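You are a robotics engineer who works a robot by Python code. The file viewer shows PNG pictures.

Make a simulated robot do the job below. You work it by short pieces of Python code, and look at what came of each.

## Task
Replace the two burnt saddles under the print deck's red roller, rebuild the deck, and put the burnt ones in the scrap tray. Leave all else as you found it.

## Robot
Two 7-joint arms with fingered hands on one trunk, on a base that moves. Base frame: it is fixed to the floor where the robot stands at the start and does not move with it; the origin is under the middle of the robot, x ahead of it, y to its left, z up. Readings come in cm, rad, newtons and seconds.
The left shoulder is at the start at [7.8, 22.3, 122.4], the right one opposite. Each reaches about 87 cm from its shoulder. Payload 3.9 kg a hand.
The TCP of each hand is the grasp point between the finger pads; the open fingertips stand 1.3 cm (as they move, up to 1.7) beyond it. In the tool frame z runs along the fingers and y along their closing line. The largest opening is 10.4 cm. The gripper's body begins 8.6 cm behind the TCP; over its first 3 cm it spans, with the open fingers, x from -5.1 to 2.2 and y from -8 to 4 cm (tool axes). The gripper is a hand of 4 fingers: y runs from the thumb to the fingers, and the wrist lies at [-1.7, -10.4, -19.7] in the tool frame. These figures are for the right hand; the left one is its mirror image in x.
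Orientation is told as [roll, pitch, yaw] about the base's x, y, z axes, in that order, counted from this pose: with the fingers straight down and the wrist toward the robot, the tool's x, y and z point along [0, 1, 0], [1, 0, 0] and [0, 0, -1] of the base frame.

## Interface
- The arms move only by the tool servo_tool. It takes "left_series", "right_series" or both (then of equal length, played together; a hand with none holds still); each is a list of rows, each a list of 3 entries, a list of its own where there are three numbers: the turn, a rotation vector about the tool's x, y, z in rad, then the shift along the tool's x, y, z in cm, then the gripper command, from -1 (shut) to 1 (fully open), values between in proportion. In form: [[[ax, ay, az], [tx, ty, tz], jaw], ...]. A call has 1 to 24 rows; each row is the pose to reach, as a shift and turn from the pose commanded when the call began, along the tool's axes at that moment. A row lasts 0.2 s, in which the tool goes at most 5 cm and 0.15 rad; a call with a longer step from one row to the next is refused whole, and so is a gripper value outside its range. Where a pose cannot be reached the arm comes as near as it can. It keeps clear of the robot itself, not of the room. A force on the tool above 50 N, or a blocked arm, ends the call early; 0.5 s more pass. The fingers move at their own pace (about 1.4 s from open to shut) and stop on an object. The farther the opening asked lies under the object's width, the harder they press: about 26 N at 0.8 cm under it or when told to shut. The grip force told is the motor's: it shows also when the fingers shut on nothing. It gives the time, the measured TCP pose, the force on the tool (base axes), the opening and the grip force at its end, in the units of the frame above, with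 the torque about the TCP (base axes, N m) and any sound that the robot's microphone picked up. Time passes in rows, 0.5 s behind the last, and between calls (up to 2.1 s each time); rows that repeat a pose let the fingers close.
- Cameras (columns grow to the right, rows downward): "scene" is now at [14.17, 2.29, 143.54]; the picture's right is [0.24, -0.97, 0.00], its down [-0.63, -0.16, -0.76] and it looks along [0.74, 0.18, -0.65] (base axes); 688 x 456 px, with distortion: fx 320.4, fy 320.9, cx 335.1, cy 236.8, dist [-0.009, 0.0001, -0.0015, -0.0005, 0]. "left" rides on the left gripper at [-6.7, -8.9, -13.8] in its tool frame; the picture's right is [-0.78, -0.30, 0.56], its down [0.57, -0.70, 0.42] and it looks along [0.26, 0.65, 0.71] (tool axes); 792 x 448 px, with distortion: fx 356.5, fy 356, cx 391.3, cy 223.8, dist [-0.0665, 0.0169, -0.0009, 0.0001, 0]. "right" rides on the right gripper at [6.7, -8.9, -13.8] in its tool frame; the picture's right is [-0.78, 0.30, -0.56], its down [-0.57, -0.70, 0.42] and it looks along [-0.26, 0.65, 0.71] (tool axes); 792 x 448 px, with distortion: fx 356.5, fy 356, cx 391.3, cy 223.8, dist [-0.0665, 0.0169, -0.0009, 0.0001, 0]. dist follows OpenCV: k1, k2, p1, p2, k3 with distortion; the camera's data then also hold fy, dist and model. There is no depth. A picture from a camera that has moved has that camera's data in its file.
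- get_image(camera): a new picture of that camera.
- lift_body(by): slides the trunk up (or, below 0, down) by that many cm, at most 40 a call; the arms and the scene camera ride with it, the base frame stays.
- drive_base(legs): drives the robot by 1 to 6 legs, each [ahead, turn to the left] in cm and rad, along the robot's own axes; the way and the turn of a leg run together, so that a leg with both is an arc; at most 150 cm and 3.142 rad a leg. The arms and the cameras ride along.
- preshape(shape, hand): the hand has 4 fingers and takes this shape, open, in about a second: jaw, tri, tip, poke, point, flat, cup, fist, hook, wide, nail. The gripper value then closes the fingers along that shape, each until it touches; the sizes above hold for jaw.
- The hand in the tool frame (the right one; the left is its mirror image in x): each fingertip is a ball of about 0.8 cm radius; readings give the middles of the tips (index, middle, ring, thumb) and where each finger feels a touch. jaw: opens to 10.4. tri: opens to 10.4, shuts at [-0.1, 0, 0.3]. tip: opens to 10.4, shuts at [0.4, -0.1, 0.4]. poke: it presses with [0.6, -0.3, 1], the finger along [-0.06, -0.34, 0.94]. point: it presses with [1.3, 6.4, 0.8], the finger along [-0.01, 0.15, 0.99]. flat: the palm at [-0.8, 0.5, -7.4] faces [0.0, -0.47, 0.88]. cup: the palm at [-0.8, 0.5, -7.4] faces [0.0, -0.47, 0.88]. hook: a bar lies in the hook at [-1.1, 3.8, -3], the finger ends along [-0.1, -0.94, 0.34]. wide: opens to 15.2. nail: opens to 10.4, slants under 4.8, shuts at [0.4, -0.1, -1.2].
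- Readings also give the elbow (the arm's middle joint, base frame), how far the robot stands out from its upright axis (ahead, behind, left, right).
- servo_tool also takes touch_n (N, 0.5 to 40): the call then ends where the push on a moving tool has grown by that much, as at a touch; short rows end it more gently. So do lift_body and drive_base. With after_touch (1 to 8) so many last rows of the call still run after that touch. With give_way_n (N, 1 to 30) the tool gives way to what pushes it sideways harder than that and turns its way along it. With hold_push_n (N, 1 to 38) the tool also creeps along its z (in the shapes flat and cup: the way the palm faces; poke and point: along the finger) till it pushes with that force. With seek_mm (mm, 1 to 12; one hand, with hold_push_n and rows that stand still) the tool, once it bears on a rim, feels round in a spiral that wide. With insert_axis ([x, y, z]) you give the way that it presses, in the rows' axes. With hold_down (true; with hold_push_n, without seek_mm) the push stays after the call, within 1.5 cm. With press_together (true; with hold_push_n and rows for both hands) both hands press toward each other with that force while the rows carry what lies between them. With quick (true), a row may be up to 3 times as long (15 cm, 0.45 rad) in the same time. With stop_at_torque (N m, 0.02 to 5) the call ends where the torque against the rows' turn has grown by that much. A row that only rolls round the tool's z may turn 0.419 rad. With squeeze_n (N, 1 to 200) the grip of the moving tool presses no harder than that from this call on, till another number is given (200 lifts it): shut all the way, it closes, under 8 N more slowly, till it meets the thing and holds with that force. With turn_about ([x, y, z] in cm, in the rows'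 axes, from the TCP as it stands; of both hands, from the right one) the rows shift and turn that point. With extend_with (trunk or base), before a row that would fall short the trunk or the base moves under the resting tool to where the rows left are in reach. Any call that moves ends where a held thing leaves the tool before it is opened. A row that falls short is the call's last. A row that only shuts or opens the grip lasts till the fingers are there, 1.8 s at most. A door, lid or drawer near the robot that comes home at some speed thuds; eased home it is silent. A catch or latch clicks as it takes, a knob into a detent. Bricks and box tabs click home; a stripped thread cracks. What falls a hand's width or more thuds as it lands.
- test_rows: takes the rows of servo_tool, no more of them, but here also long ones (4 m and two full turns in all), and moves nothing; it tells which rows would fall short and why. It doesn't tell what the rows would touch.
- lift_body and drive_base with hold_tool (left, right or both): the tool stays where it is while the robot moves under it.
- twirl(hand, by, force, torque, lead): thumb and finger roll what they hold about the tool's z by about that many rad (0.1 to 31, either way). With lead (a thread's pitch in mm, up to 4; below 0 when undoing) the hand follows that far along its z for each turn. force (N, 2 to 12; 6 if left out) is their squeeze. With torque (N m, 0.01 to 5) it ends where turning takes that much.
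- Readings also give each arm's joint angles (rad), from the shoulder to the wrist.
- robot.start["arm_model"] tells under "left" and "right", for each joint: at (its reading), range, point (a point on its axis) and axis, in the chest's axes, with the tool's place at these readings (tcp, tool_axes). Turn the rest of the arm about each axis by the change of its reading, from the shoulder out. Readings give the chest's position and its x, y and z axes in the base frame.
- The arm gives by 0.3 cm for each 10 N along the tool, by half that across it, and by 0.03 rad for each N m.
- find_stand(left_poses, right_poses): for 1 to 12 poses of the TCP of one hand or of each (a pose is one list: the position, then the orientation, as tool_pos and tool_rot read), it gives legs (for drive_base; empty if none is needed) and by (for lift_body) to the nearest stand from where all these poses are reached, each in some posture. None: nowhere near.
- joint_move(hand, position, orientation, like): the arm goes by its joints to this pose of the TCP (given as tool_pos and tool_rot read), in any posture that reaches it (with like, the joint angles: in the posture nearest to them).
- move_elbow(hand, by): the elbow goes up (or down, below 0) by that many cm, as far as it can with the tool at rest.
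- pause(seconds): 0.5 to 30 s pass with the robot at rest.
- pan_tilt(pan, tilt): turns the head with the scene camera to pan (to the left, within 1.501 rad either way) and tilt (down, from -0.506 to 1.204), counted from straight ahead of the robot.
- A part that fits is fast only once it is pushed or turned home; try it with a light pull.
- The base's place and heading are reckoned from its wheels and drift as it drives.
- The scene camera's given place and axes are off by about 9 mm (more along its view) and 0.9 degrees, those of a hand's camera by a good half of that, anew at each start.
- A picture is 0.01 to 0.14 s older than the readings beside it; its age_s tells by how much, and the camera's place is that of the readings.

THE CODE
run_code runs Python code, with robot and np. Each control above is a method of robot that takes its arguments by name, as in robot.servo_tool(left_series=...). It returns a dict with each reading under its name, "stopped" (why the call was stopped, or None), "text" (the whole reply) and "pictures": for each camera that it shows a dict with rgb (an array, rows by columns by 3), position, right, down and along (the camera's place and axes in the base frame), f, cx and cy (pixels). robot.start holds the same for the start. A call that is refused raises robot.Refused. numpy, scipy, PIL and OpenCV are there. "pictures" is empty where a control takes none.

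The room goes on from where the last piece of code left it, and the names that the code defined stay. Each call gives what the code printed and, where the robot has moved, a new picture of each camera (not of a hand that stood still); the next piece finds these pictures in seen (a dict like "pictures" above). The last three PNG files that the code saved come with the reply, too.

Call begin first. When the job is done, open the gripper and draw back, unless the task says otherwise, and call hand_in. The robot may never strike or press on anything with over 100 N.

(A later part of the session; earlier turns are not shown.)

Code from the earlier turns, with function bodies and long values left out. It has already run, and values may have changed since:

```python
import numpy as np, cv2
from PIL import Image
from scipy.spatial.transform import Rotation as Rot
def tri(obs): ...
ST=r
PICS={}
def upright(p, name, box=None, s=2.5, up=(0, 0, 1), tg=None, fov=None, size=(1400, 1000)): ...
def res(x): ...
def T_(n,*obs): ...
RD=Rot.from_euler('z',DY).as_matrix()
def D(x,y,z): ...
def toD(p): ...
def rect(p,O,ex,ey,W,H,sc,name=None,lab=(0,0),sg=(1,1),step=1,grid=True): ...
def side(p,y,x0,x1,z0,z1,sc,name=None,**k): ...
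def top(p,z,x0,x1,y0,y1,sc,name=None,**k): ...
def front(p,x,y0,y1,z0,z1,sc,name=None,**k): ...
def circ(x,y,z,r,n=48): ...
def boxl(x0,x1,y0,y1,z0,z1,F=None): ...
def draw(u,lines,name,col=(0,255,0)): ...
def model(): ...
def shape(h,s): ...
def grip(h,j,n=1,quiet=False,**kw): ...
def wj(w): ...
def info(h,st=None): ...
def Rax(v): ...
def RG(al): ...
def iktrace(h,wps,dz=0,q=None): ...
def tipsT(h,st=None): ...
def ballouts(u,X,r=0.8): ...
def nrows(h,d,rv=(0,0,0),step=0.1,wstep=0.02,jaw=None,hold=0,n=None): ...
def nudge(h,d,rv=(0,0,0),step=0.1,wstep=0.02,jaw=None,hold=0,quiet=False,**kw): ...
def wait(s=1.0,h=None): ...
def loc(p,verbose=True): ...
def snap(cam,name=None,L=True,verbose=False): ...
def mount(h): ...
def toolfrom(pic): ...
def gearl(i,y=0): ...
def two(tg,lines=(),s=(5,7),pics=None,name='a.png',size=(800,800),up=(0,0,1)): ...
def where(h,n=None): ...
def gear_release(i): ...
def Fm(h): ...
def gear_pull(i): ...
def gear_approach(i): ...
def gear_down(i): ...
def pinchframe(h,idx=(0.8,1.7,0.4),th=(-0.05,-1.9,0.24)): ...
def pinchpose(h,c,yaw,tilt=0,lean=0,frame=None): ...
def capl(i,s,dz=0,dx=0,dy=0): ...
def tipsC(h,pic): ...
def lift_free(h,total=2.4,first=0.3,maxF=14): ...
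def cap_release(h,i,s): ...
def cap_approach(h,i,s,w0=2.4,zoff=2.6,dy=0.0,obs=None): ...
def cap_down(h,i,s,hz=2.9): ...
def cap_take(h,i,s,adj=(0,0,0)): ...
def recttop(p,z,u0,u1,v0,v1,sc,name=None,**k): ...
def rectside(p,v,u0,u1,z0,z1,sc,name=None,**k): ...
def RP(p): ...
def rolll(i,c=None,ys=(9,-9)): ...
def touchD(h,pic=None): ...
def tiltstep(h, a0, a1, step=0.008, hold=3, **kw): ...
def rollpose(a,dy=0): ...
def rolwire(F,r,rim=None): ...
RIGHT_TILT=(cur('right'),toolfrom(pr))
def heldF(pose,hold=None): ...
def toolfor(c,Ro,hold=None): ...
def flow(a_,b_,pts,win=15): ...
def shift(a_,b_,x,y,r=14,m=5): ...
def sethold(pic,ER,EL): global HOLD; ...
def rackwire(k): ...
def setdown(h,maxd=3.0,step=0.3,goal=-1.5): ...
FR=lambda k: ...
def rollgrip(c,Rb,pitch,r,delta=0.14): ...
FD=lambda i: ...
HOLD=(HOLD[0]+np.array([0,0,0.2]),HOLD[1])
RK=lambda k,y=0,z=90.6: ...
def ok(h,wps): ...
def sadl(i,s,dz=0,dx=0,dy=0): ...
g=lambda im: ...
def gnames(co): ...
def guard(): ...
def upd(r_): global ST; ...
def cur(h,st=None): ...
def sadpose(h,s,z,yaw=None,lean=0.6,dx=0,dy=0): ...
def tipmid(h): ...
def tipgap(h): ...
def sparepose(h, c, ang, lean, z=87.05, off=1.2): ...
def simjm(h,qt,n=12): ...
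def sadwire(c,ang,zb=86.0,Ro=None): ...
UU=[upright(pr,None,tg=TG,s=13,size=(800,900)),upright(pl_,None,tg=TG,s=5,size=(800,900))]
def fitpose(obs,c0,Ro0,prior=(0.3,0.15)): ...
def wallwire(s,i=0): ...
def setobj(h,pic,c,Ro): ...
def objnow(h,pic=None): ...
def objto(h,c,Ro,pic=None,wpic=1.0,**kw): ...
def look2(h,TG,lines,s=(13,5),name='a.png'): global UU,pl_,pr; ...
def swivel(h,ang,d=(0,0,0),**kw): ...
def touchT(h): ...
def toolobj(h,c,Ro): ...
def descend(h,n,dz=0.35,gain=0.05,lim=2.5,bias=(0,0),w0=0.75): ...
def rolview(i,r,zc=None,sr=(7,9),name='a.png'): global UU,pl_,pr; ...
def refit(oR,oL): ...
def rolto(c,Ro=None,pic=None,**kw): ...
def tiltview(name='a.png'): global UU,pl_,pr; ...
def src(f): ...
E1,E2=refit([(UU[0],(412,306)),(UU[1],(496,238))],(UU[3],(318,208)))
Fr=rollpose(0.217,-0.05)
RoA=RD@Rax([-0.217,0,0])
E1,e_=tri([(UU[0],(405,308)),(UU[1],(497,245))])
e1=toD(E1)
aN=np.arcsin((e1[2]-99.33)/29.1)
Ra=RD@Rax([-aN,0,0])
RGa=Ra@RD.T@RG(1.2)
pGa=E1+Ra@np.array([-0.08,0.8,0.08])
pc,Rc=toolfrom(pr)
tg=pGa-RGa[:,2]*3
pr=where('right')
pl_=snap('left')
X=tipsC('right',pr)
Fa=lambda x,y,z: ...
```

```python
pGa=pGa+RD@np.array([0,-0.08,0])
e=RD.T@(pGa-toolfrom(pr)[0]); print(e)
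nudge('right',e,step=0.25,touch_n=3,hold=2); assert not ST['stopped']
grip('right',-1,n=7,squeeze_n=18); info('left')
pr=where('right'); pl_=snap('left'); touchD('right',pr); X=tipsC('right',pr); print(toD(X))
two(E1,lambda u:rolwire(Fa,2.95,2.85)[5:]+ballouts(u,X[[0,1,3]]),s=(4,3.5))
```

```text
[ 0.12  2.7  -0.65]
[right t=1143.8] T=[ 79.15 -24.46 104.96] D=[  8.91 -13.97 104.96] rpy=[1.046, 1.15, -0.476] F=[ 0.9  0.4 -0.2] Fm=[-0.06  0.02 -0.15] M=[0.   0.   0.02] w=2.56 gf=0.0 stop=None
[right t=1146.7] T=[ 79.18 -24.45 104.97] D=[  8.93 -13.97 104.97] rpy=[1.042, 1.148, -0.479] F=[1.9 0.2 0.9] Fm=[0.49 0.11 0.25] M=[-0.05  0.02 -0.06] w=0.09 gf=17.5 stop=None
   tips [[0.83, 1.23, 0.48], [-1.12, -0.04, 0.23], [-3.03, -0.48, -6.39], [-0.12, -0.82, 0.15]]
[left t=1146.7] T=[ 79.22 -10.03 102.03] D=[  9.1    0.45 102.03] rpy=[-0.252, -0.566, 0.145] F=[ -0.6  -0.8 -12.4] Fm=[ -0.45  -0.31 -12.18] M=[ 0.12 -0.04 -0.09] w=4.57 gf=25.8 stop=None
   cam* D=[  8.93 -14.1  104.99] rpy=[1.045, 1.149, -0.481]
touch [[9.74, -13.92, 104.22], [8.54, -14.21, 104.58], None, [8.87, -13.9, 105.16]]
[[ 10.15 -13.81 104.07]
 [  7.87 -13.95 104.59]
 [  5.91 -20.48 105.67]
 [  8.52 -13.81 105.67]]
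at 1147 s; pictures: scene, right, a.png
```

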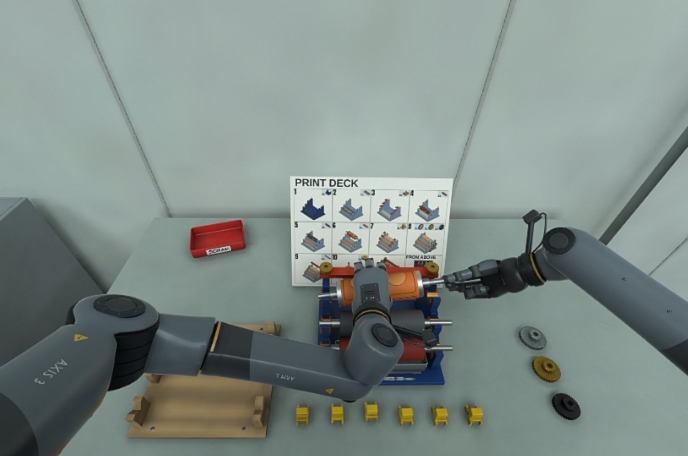

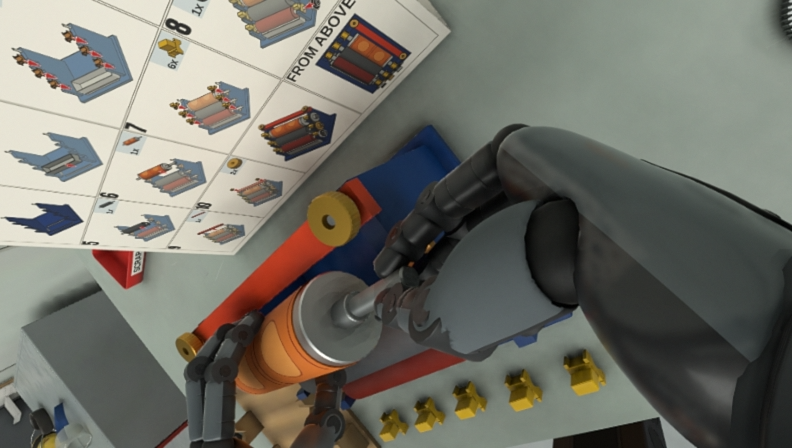

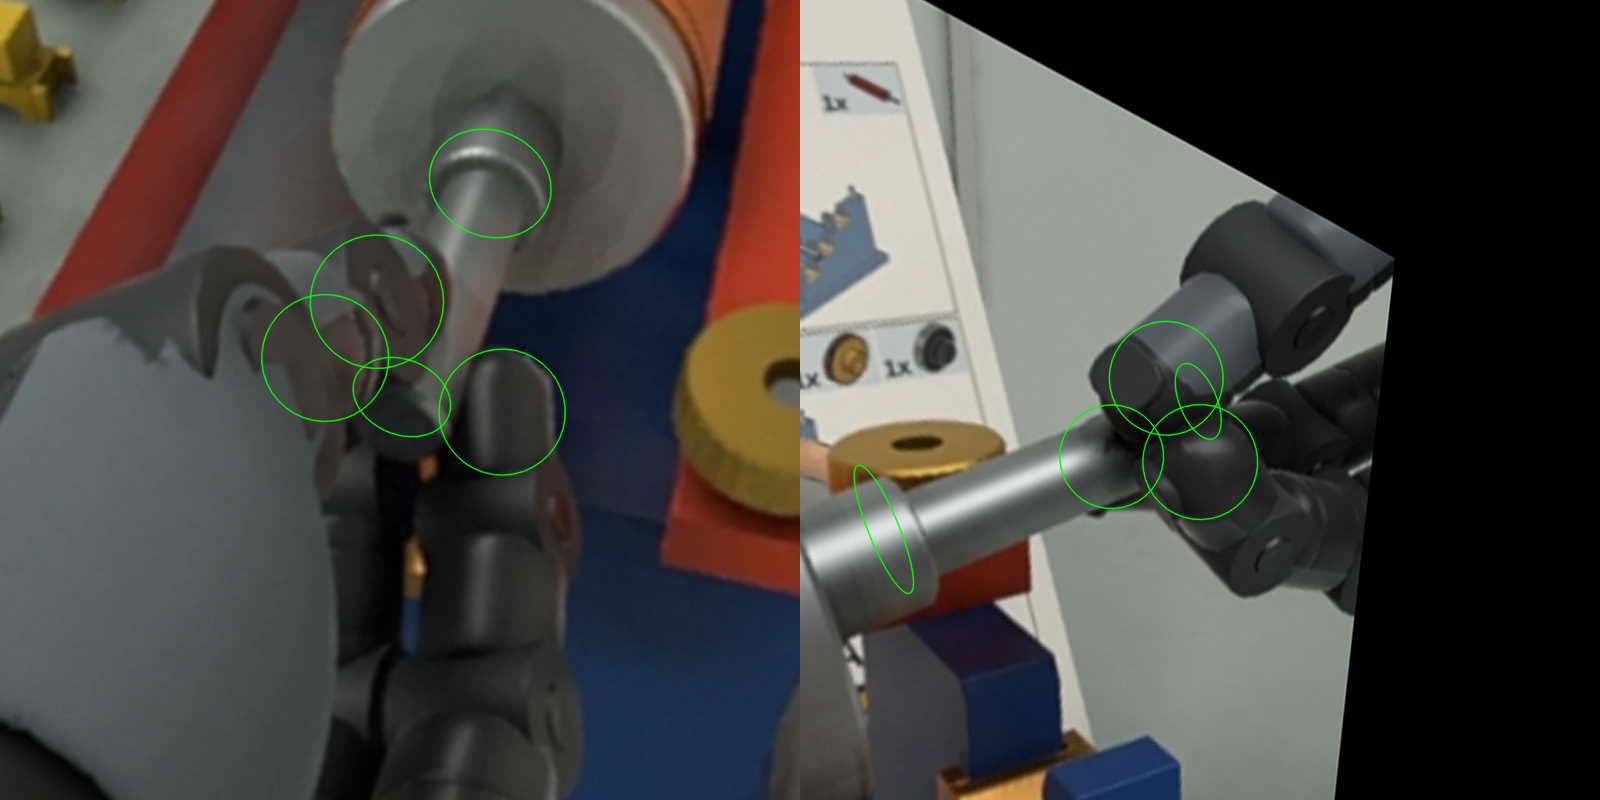

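```python
for n in ['o_tiltR','o_grip','o_held']:
    s_=PICS[n]['st']; print(n,s_['right_fingertips'],s_.get('right_touch'),s_['right_grip_width'],s_['right_grip_force'],s_['right_ft_force'])
print(ST['right_touch'])
u1=upright(PICS['o_tiltR'],None,tg=RIGHT_TILT[1][0],s=5,size=(700,700)); u2=upright(pr,None,tg=toolfrom(pr)[0],s=5,size=(700,700))
Image.fromarray(np.hstack([u1['rgb'],u2['rgb']])).save('a.png')
```

```text
o_tiltR [[0.85, 0.96, 0.39], [-1.1, 0.71, 0.31], [-2.99, -0.43, -6.35], [-0.06, -0.92, 0.24]] [[0.41, 0.57, 0.33], [-0.58, 0.52, 0.41], None, [-0.02, -0.3, 0.17]] 0.2 14.7 [-0.3, -0.5, -6.2]
o_grip [[0.78, 0.9, 0.36], [-1.1, 0.7, 0.26], [-2.99, -0.43, -6.35], [-0.06, -0.92, 0.24]] [[0.44, 0.55, 0.38], [-0.61, 0.44, 0.49], None, [0.01, -0.29, 0.18]] 0.24 14.8 [-1.5, -0.8, -5.8]
o_held [[0.96, 2.04, 0.47], [-1.07, 2.2, 0.42], [-2.99, -0.71, -5.34], [0.03, -2.19, 0.35]] None 2.57 0.1 [0.6, 0.0, 0.2]
[[0.5, 0.96, 0.34], [-0.51, 0.26, -0.02], None, [0.02, -0.21, 0.16]]
at 1147 s; pictures: a.png
```

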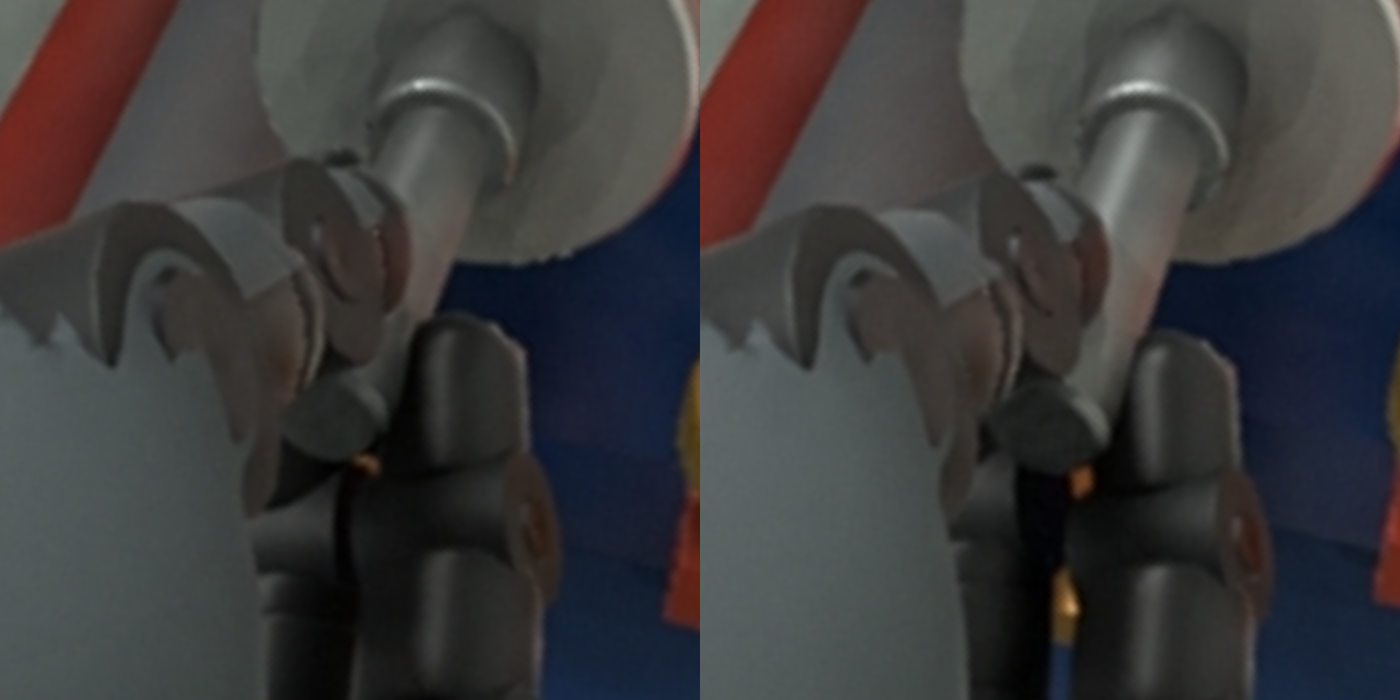

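```python
grip('right',wj(2.0),n=3)
Rc=cur('right')[1]
nudge('right',RD.T@Rc@np.array([0.2,0.12,0]),step=0.06,hold=2)
grip('right',-1,n=7,squeeze_n=18); info('left'); print(ST['right_touch'])
```

```text
[right t=1148.6] T=[ 79.17 -24.45 104.96] D=[  8.92 -13.97 104.96] rpy=[1.047, 1.149, -0.477] F=[-0.1  0.3 -1.1] Fm=[ 0.11 -0.13  0.23] M=[-0.02 -0.02 -0.02] w=1.99 gf=0.0 stop=None
   tips [[0.83, 1.85, 0.45], [-1.08, 1.63, 0.4], [-3.01, -0.7, -5.36], [0.03, -1.87, 0.27]]
[right t=1150.3] T=[ 79.31 -24.59 104.95] D=[  9.06 -14.1  104.95] rpy=[1.047, 1.149, -0.477] F=[-0.3 -0.2  0. ] Fm=[-0.04 -0.17  0.22] M=[-0.02  0.03 -0.01] w=1.99 gf=0.1 stop=None
[right t=1153.0] T=[ 79.31 -24.59 104.95] D=[  9.06 -14.1  104.95] rpy=[1.047, 1.149, -0.477] F=[-0.1  0.5 -0.5] Fm=[0.   0.19 0.21] M=[-0.01  0.01 -0.01] w=0.22 gf=12.8 stop=None
   tips [[0.74, 0.82, 0.45], [-1.13, 0.7, 0.31], [-3.07, -0.53, -6.43], [0.0, -1.09, 0.31]]
[left t=1153.0] T=[ 79.23 -10.03 102.02] D=[  9.11   0.46 102.02] rpy=[-0.254, -0.565, 0.148] F=[ -0.3  -1.2 -13. ] Fm=[ -0.02  -0.16 -11.86] M=[ 0.03 -0.03 -0.05] w=4.57 gf=26.1 stop=None
[[0.26, 0.41, 0.42], [-0.62, 0.38, 0.3], None, [0.01, -0.48, 0.32]]
at 1153 s; pictures: scene
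```

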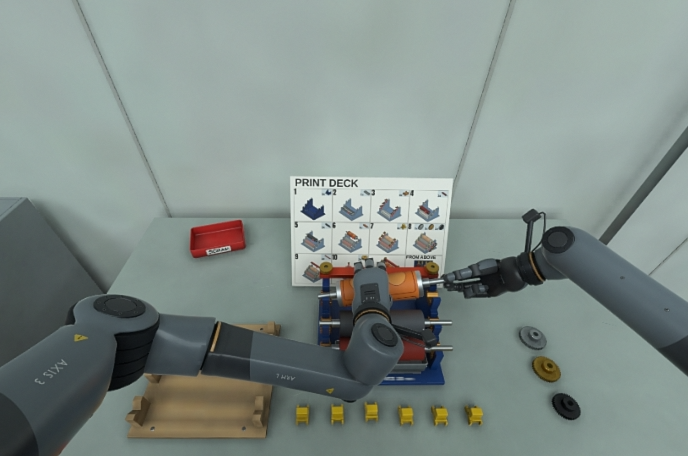

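```python
wait(1.0,'right')
for k in range(8):
    f=RD.T@Fm('left'); 
    if f[2]>-3: break
    nudge('left',(np.clip(f[0]*0.03,-.06,.06),np.clip(f[1]*0.03,-.06,.06),-0.13),step=0.05,hold=3); info('right')
print(ST['right_fingertips'],ST['right_touch'])
```

```text
[right t=1154.0] T=[ 79.31 -24.59 104.95] D=[  9.06 -14.1  104.95] rpy=[1.047, 1.149, -0.477] F=[ 0.5 -0.   0.2] Fm=[0.26 0.41 0.15] M=[-0.01 -0.01 -0.01] w=0.22 gf=12.4 stop=None
[left t=1155.7] T=[ 79.19 -10.12 101.98] D=[  9.06   0.36 101.98] rpy=[-0.254, -0.564, 0.146] F=[ 0.5  1.8 -9.6] Fm=[  0.37   0.84 -10.19] M=[ 0.07 -0.03 -0.11] w=4.59 gf=26.3 stop=None
[right t=1155.7] T=[ 79.32 -24.61 104.94] D=[  9.07 -14.13 104.94] rpy=[1.045, 1.149, -0.479] F=[ 0.5 -0.8 -0.1] Fm=[ 0.2  -0.49 -0.1 ] M=[-0.04  0.05 -0.04] w=0.17 gf=12.8 stop=None
[left t=1157.4] T=[ 79.12 -10.06 101.9 ] D=[  9.     0.43 101.9 ] rpy=[-0.253, -0.565, 0.145] F=[ 0.4  1.8 -6.3] Fm=[ 0.88  1.6  -6.56] M=[ 0.12 -0.03 -0.1 ] w=4.59 gf=26.1 stop=None
[right t=1157.4] T=[ 79.28 -24.61 104.91] D=[  9.03 -14.12 104.91] rpy=[1.045, 1.149, -0.479] F=[-0.6 -0.9 -0.2] Fm=[ 0.12 -0.86  0.28] M=[-0.03 -0.   -0.04] w=0.21 gf=12.5 stop=None
[left t=1159.1] T=[ 79.12 -10.05 101.89] D=[  9.     0.44 101.89] rpy=[-0.252, -0.565, 0.143] F=[-0.   1.8 -5.5] Fm=[-0.35  1.76 -5.14] M=[ 0.08 -0.01 -0.08] w=4.59 gf=26.3 stop=None
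[right t=1159.1] T=[ 79.28 -24.61 104.92] D=[  9.03 -14.12 104.92] rpy=[1.045, 1.149, -0.479] F=[ 1.4 -1.7  0.3] Fm=[ 0.72 -0.89 -0.02] M=[-0.02  0.02 -0.01] w=0.21 gf=12.4 stop=None
[left t=1160.8] T=[ 79.23 -10.03 101.87] D=[  9.11   0.46 101.87] rpy=[-0.252, -0.566, 0.141] F=[ 1.8 -0.5 -1.8] Fm=[ 2.05 -0.6  -1.99] M=[ 0.15 -0.02 -0.14] w=4.59 gf=26.0 stop=None
[right t=1160.8] T=[ 79.33 -24.5  104.94] D=[  9.08 -14.01 104.94] rpy=[1.045, 1.149, -0.479] F=[-0.3  0.3  1. ] Fm=[-0.46  0.12  0.16] M=[-0.06  0.02 -0.02] w=0.14 gf=12.1 stop=None
[[0.66, 0.77, 0.51], [-1.17, 0.71, 0.38], [-3.0, -0.38, -6.47], [0.01, -1.06, 0.35]] [[0.39, 0.53, 0.54], [-0.62, 0.57, 0.32], None, [-0.1, -0.58, 0.24]]
at 1161 s; pictures: scene
```

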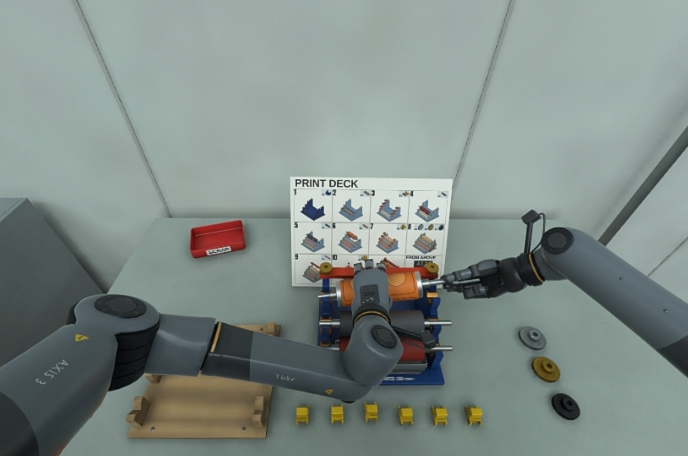

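```python
pl_=where('left'); touchD('left',pl_); X=tipsC('left',pl_); print(toD(X)); print(ST['left_touch'])
s_=PICS['o_grip']['st']; p_,R_=toolfrom(PICS['o_grip']); print(toD(p_),[toD(p_+R_@np.array(t)) for t in s_['left_fingertips']])
pr=snap('right')
u1=upright(pr,None,tg=D(6,0,100),s=8,size=(700,700)); u2=upright(pl_,None,tg=D(6,0,99.5),s=3,size=(700,700)); u3=upright(pr,None,tg=D(12,0,103),s=8,size=(700,700))
Image.fromarray(np.hstack([u1['rgb'],u2['rgb'],u3['rgb']])).save('a.png')
```

```text
cam* D=[  9.     0.43 101.78] rpy=[-0.253, -0.566, 0.142]
touch [[11.58, -0.36, 103.22], [11.6, 1.7, 102.81], [11.42, 4.06, 102.64], [6.7, 0.07, 100.04]]
[[ 12.02  -0.28 103.49]
 [ 12.09   1.79 103.03]
 [ 11.94   4.02 102.93]
 [  6.36  -0.09  99.69]]
[[-1.06, 2.84, 0.38], [1.04, 2.87, 0.36], [3.38, 2.9, -0.02], [0.01, -2.9, 0.23]]
[  9.23  -0.29 101.9 ] [array([ 12.09,  -0.96, 103.46]), array([ 12.22,   1.12, 103.16]), array([ 12.05,   3.22, 103.1 ]), array([ 6.54, -0.79, 99.88])]
at 1161 s; pictures: none, as the robot has not moved
```

```python
wait(1.0); info('left'); info('right')
pl_=snap('left'); pr=snap('right')
u1=upright(pr,None,tg=D(6,0,100),s=8,size=(700,700)); u2=upright(pl_,None,tg=D(6,0,99.5),s=3,size=(700,700)); u3=upright(pr,None,tg=D(12,0,103),s=8,size=(700,700))
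Image.fromarray(np.hstack([u1['rgb'],u2['rgb'],u3['rgb']])).save('b.png')
print(ST['text'])
```

```text
[left t=1161.8] T=[ 79.23 -10.03 101.86] D=[  9.11   0.46 101.86] rpy=[-0.254, -0.566, 0.143] F=[ 1.6 -0.9 -0.6] Fm=[ 1.94 -1.1  -1.83] M=[ 0.17 -0.09 -0.15] w=4.61 gf=26.0 stop=None
[right t=1161.8] T=[ 79.34 -24.49 104.94] D=[  9.09 -14.01 104.94] rpy=[1.045, 1.149, -0.479] F=[-0.1 -0.2  0.3] Fm=[-0.28  0.41  0.15] M=[-0.04  0.04 -0.01] w=0.12 gf=13.0 stop=None
t: 1161.8
left_tool_pos: [78.92, 12.26, 101.86]
left_tool_rot: [-0.254, -0.566, 0.423]
left_ft_force: [1.8, -0.4, -0.6]
left_mean force: [2.17, -0.52, -1.83]
left_wrist_torque: [0.19, -0.04, -0.15]
left_grip_width: 4.61
left_grip_force: 26.0
left_shape: jaw
left_fingertips: [[-1.04, 3.36, 0.39], [1.08, 3.41, 0.44], [3.27, 3.56, 0.01], [-0.07, -3.39, 0.36]]
left_touch: [[-1.03, 2.83, 0.26], [1.11, 2.84, 0.42], [3.24, 3.01, -0.02], [0.05, -2.92, 0.16]]
left_joint angles: [1.002, 0.391, -1.693, 1.574, -0.297, -1.36, 2.203]
left_elbow: [45.66, 40.46, 123.04]
right_tool_pos: [83.02, -1.61, 104.94]
right_tool_rot: [1.045, 1.149, -0.199]
right_ft_force: [0.0, -0.2, 0.3]
right_mean force: [-0.38, 0.32, 0.15]
right_wrist_torque: [-0.05, 0.03, -0.01]
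right_grip_width: 0.12
right_grip_force: 13.0
right_shape: tri
right_fingertips: [[0.66, 0.77, 0.51], [-1.17, 0.71, 0.38], [-3.0, -0.38, -6.47], [0.01, -1.06, 0.35]]
right_touch: [[0.36, 0.47, 0.5], [-0.61, 0.48, 0.38], -, [-0.17, -0.51, 0.29]]
right_joint angles: [0.358, 1.08, -0.457, 1.618, 1.799, -1.086, 1.513]
right_elbow: [51.22, -33.66, 124.84]
trunk travel left (down, up): [-82.5, 11.5]
robot x, y, heading: [21.09, 6.13, 0.283]
stands out: [61.8, 23.5, 33.4, 54.0]
chest position: [21.33, 6.03, 137.41]
chest axes: [[0.9615, 0.275, -0.0013], [-0.275, 0.9615, 0.0006], [0.0014, -0.0002, 1.0]]
head pan, tilt: [0.0, 0.75]
stops so far: 1, the hardest at 53 N
at 1162 s; pictures: scene
```

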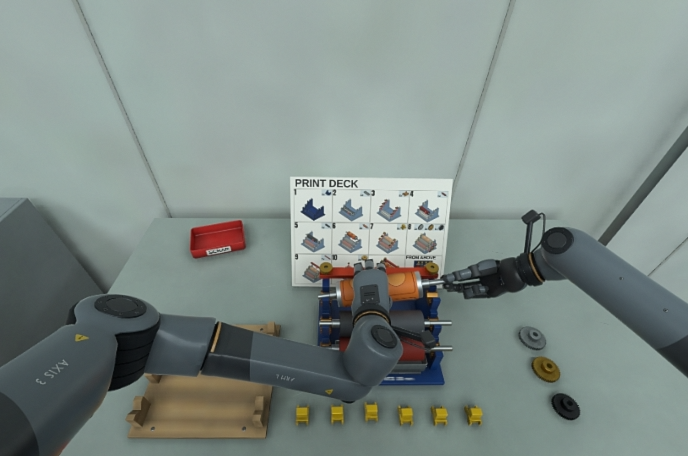

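```python
u4=upright(pl_,None,tg=D(8.9,11,100),s=6,size=(700,700))
Image.fromarray(np.vstack([np.hstack([u1['rgb'],u2['rgb']]),np.hstack([u3['rgb'],u4['rgb']])])).save('a.png')
```

```text
at 1162 s; pictures: a.png
```

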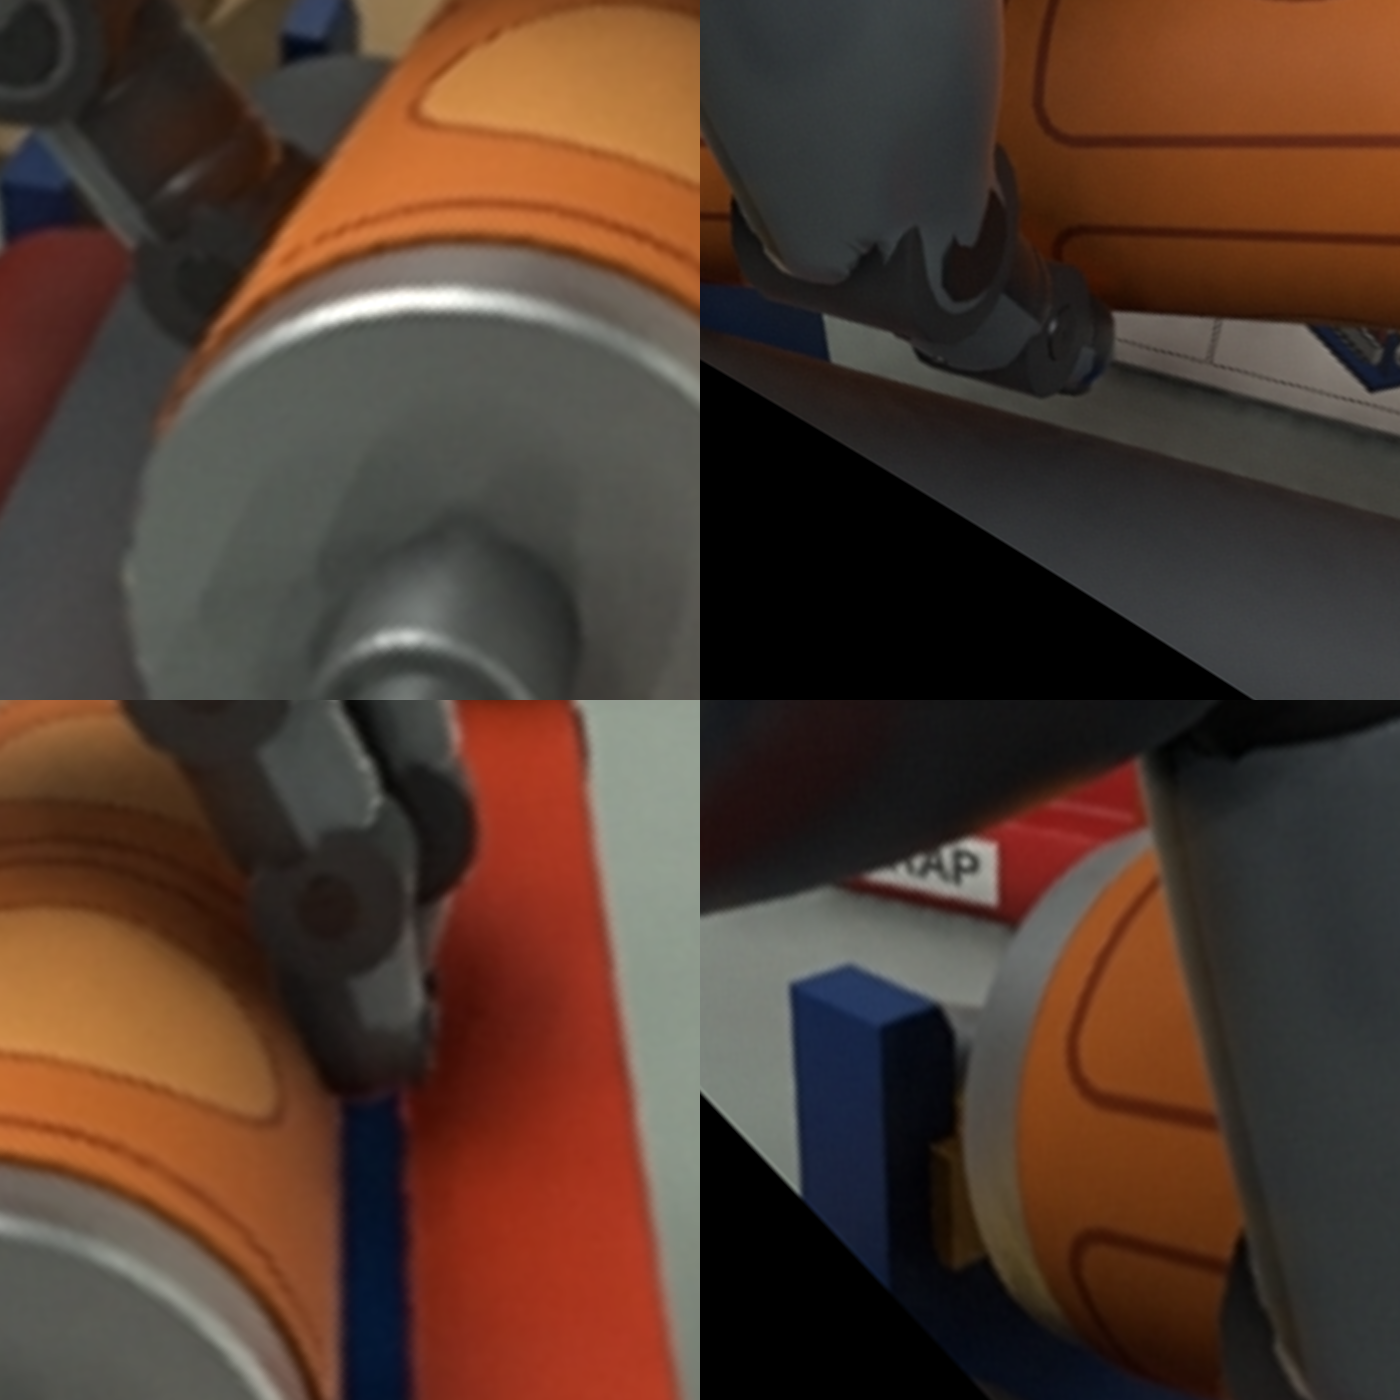

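```python
for k in range(2):
    nudge('right',(0,0,0.12),step=0.04,hold=4); info('left'); print(ST['right_fingertips'],ST['left_fingertips'])
```

```text
[right t=1164.4] T=[ 79.42 -24.54 105.02] D=[  9.17 -14.06 105.02] rpy=[1.045, 1.149, -0.481] F=[ 0.2 -1.3  1. ] Fm=[ 0.29 -0.38  0.02] M=[-0.06 -0.02 -0.02] w=0.12 gf=12.4 stop=None
[left t=1164.4] T=[ 79.23 -10.01 101.87] D=[  9.1    0.48 101.87] rpy=[-0.251, -0.565, 0.144] F=[ 0.9 -1.7 -1.7] Fm=[ 0.61 -1.07 -1.36] M=[ 0.1  -0.02 -0.13] w=4.63 gf=26.1 stop=None
[[0.66, 0.77, 0.51], [-1.17, 0.71, 0.38], [-3.0, -0.38, -6.47], [0.01, -1.06, 0.35]] [[-1.04, 3.36, 0.39], [1.08, 3.43, 0.36], [3.35, 3.48, 0.12], [-0.07, -3.39, 0.36]]
[right t=1166.3] T=[ 79.4  -24.51 105.18] D=[  9.15 -14.03 105.18] rpy=[1.044, 1.149, -0.478] F=[ 0.3  0.7 -2.8] Fm=[-0.47  0.58 -1.32] M=[-0.03  0.03 -0.02] w=0.17 gf=12.7 stop=None
[left t=1166.3] T=[ 79.22  -9.99 101.92] D=[  9.1    0.49 101.92] rpy=[-0.253, -0.565, 0.144] F=[ 2.4 -1.4  1.2] Fm=[ 2.1  -0.79  0.98] M=[ 0.06 -0.04 -0.11] w=4.62 gf=25.9 stop=None
[[0.73, 0.78, 0.46], [-1.17, 0.71, 0.38], [-3.0, -0.38, -6.47], [0.01, -1.06, 0.35]] [[-1.04, 3.36, 0.39], [1.08, 3.43, 0.36], [3.31, 3.59, 0.16], [-0.1, -3.35, 0.27]]
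at 1166 s; pictures: scene
```

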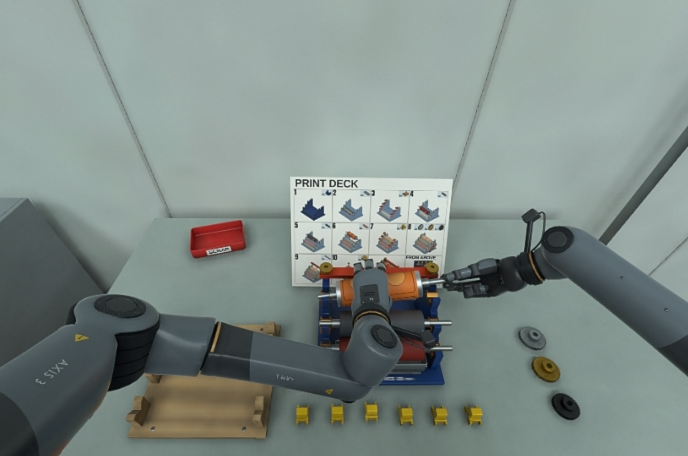

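```python
grip('left',wj(5.4),n=3); info('right'); print(ST['right_fingertips'],ST['left_touch'] if 'left_touch' in ST else None)
grip('left',wj(6.4),n=3); info('right'); print(ST['right_fingertips'],ST.get('left_touch'))
```

```text
[left t=1168.7] T=[ 79.    -9.91 101.93] D=[  8.87   0.58 101.93] rpy=[-0.251, -0.561, 0.144] F=[ 0.7 -0.6 -0.1] Fm=[ 0.74 -0.59 -0.71] M=[ 0.04 -0.   -0.04] w=5.43 gf=4.4 stop=None
   tips [[-1.0, 3.55, 0.43], [1.13, 3.57, 0.41], [3.34, 3.54, 0.06], [0.01, -3.42, 0.26]]
[right t=1168.7] T=[ 79.42 -24.5  105.23] D=[  9.17 -14.02 105.23] rpy=[1.043, 1.148, -0.483] F=[ 0.5  0.1 -5.3] Fm=[-0.33  0.96 -5.71] M=[-0.1   0.02  0.02] w=0.04 gf=18.2 stop=None
[[0.7, 0.76, 0.41], [-1.17, 0.71, 0.38], [-3.0, -0.38, -6.47], [-0.06, -1.07, 0.38]] [[-0.96, 2.97, 0.41], [1.18, 3.0, 0.34], [3.3, 3.03, -0.03], [0.02, -2.78, 0.29]]
[left t=1170.7] T=[ 79.17  -9.85 101.85] D=[  9.05   0.63 101.85] rpy=[-0.251, -0.561, 0.144] F=[-0.3  0.3 -0.2] Fm=[-0.03  0.07  0.24] M=[0.   0.01 0.  ] w=6.46 gf=0.0 stop=None
   tips [[-1.11, 3.8, 0.37], [1.03, 3.92, 0.44], [3.21, 3.97, -0.09], [0.07, -3.93, 0.29]]
[right t=1170.7] T=[ 79.42 -24.5  105.21] D=[  9.17 -14.02 105.21] rpy=[1.043, 1.148, -0.482] F=[ 0.2  0.9 -5.2] Fm=[-0.26  0.38 -5.96] M=[-0.1   0.03  0.  ] w=0.04 gf=18.5 stop=None
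[[0.7, 0.76, 0.41], [-1.17, 0.71, 0.38], [-3.0, -0.38, -6.47], [-0.06, -1.07, 0.38]] None
at 1171 s; pictures: scene, left
```

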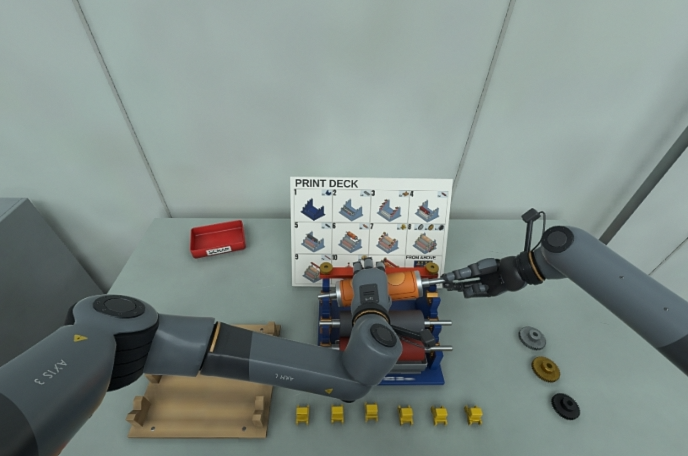

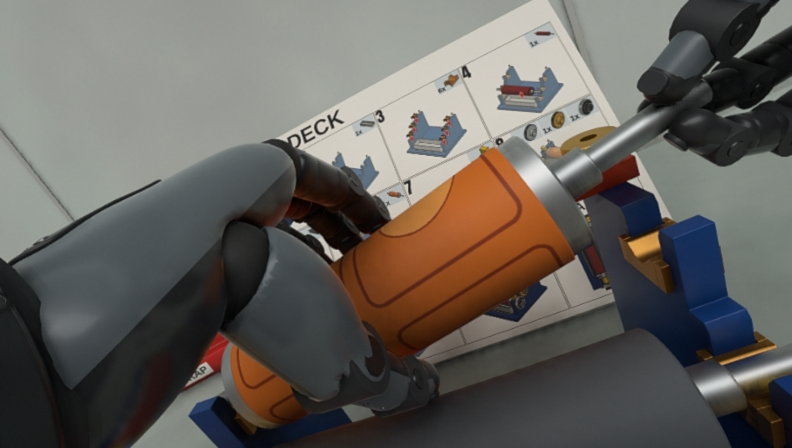

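```python
zt=RD.T@cur('left')[1][:,2]
nudge('left',-zt*3,step=0.3,touch_n=3); assert not ST['stopped']
nudge('left',-zt*4+np.array([-1,-2,0]),step=0.7,touch_n=3,hold=1); info('right')
aN=float(np.arcsin((105.1-99.35)/(13.2+14.0))); print(aN)
nudge('right',(-0.15,0,0),step=0.05,hold=1,quiet=True)
tiltstep('right',aN,0.13,step=0.005,touch_n=6); print(ST['right_fingertips'])
tiltstep('right',0.13,0.07,step=0.005,touch_n=6); print(ST['right_fingertips'])
pr=where('right'); pl_=where('left'); touchD('right',pr)
two(D(8.9,-12,100.5),rolwire(rollpose(0.07),2.95,2.85)[4:]+sadwire(D(8.91,-12,99.35-1.4),0,0,RD) if False else rolwire(rollpose(0.07),2.95,2.85)[4:],s=(4,4))
```

```text
[left t=1173.1] T=[ 77.65  -9.54 103.92] D=[  7.53   0.96 103.92] rpy=[-0.253, -0.561, 0.144] F=[-0.1  0.1 -0.3] M=[-0.   -0.01 -0.04] w=6.47 gf=0.2 stop=None
[left t=1175.4] T=[ 74.36 -10.87 107.36] D=[  4.23  -0.35 107.36] rpy=[-0.253, -0.561, 0.144] F=[-0.   0.9  0.1] M=[-0.01 -0.02  0.  ] w=6.47 gf=0.0 stop=None
[right t=1175.4] T=[ 79.42 -24.51 105.22] D=[  9.17 -14.03 105.22] rpy=[1.044, 1.148, -0.482] F=[ 0.6 -0.3 -5.5] M=[-0.05  0.03  0.03] w=0.0 gf=17.8 stop=None
0.213004101391819
[right t=1180.4] T=[ 79.32 -24.96 103.17] D=[  9.07 -14.48 103.17] rpy=[1.238, 1.179, -0.303] F=[ 0.3  0.4 -6. ] Fm=[ 0.03  0.03 -5.45] M=[-0.08  0.02  0.01] w=0.0 gf=17.8 stop=None
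[[0.75, 0.73, 0.56], [-1.17, 0.71, 0.38], [-3.0, -0.38, -6.47], [-0.03, -1.14, 0.25]]
[right t=1184.2] T=[ 79.07 -25.2  101.66] D=[  8.82 -14.72 101.66] rpy=[1.396, 1.198, -0.157] F=[-0.2  0.9 -4.9] Fm=[ 0.13  0.62 -5.06] M=[-0.06  0.05 -0.02] w=0.0 gf=17.3 stop=None
[[0.61, 0.74, 0.36], [-1.17, 0.71, 0.38], [-3.0, -0.38, -6.47], [-0.03, -1.14, 0.25]]
   cam* D=[  8.91 -14.7  101.46] rpy=[1.396, 1.196, -0.157]
   cam* D=[  4.17  -0.27 107.29] rpy=[-0.253, -0.561, 0.145]
touch [[9.39, -14.31, 101.24], [8.48, -14.22, 100.8], None, [8.65, -14.42, 101.86]]
at 1184 s; pictures: scene, right, left, a.png
```

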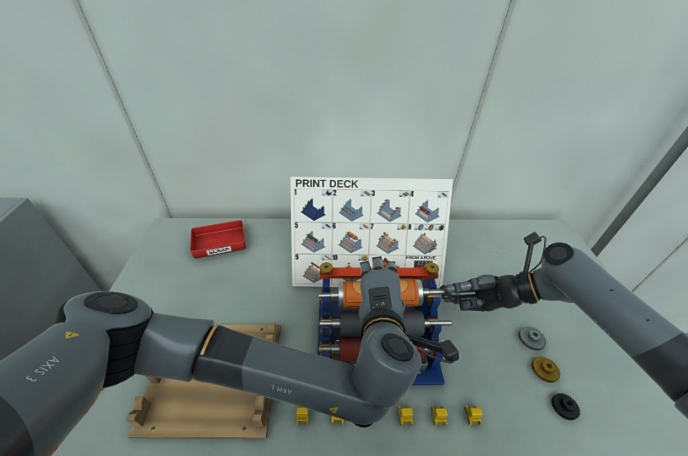

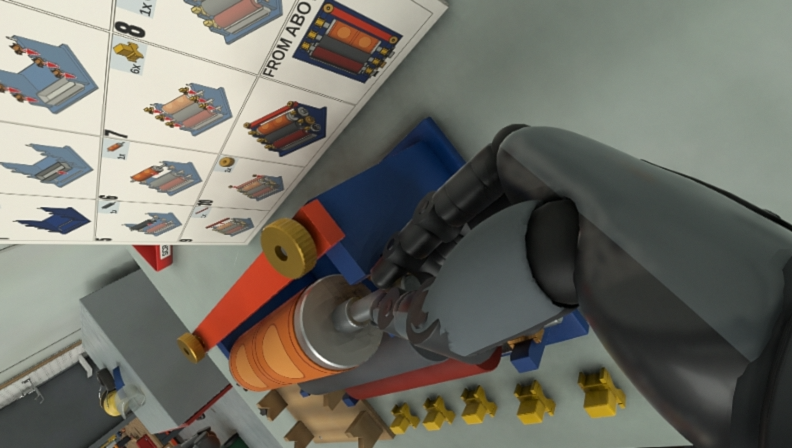

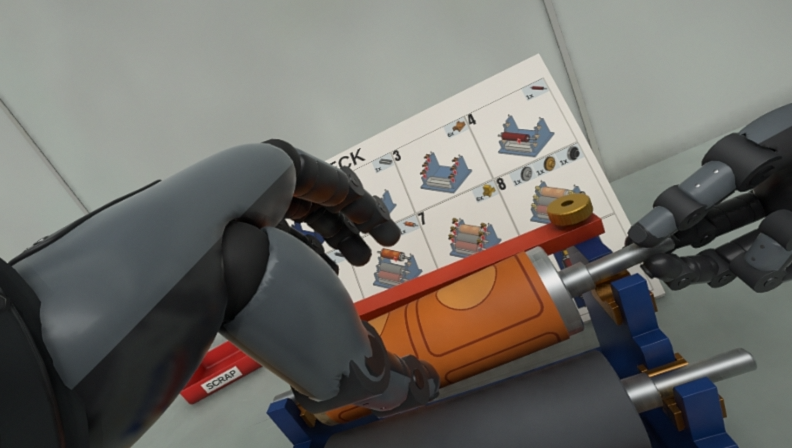

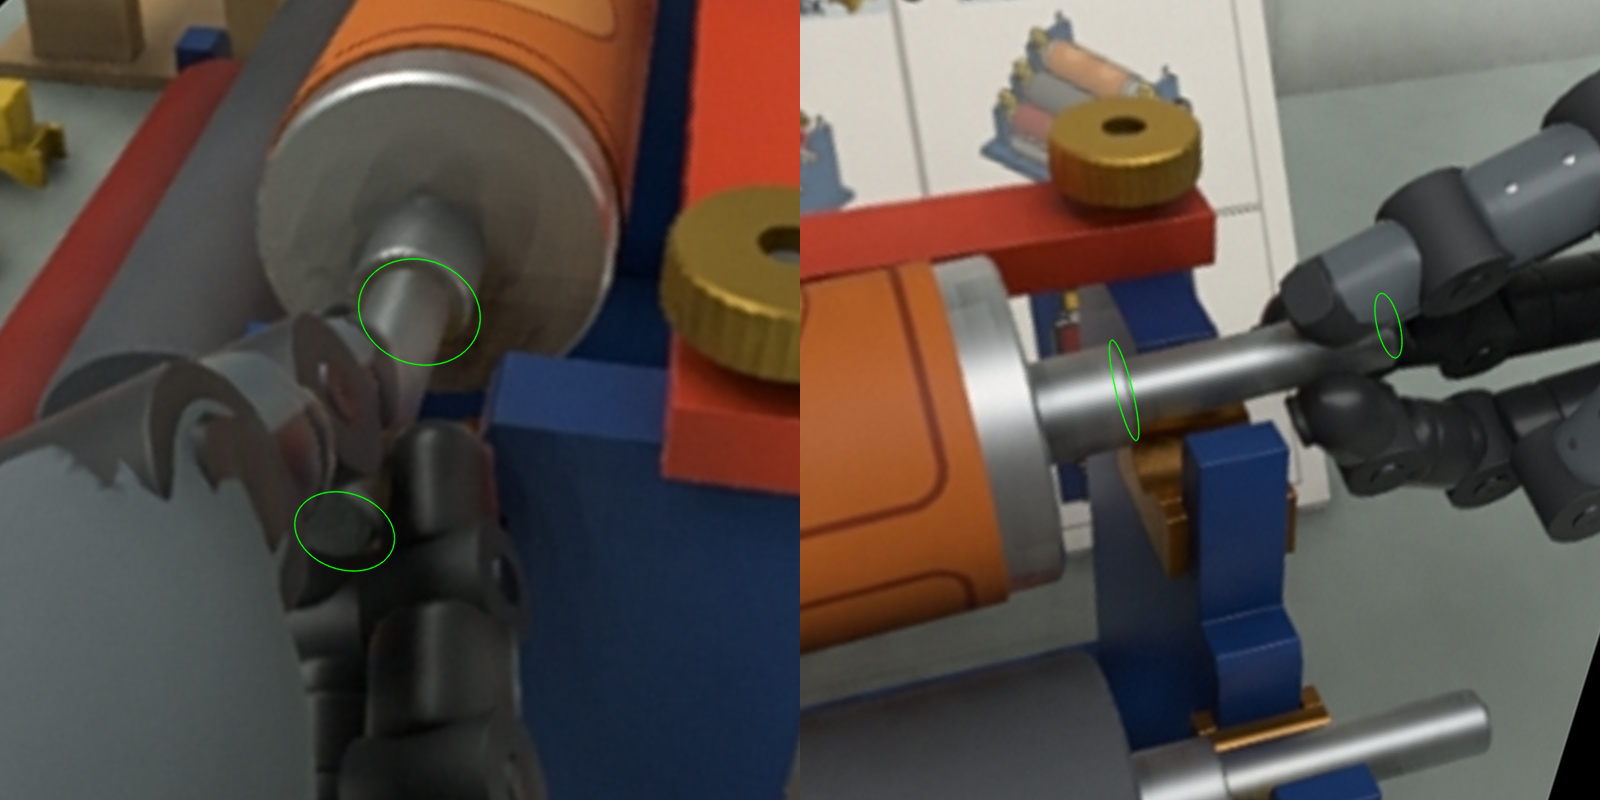

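```python
nudge('right',(0.08,-0.1,0),step=0.04,hold=3)
tiltstep('right',0.07,0.025,step=0.004,touch_n=4); print(ST['right_fingertips'])
pr=where('right'); pl_=where('left'); touchD('right',pr)
two(D(8.9,-12,100),rolwire(rollpose(0.025),2.95,2.85)[4:],s=(4,5))
```

```text
[right t=1185.7] T=[ 79.29 -25.12 101.45] D=[  9.03 -14.64 101.45] rpy=[1.396, 1.196, -0.157] F=[-0.6  2.  -4.6] Fm=[-0.24  2.31 -5.74] M=[-0.03 -0.03  0.01] w=0.0 gf=17.7 stop=None
[right t=1188.9] T=[ 79.3  -25.29 100.26] D=[  9.04 -14.81 100.26] rpy=[1.519, 1.199, -0.043] F=[ 0.1  0.7 -5.3] Fm=[ 0.03  0.61 -5.58] M=[-0.03  0.02 -0.02] w=0.0 gf=18.0 stop=None
[[0.67, 0.63, 0.39], [-1.17, 0.71, 0.38], [-3.0, -0.38, -6.47], [-0.2, -1.09, 0.28]]
   cam* D=[  9.02 -14.82 100.1 ] rpy=[1.52, 1.199, -0.042]
   cam* D=[  4.18  -0.29 107.27] rpy=[-0.253, -0.561, 0.145]
touch [[9.42, -14.45, 99.93], [8.57, -14.16, 99.43], None, [8.67, -14.55, 100.5]]
at 1189 s; pictures: scene, right, a.png
```

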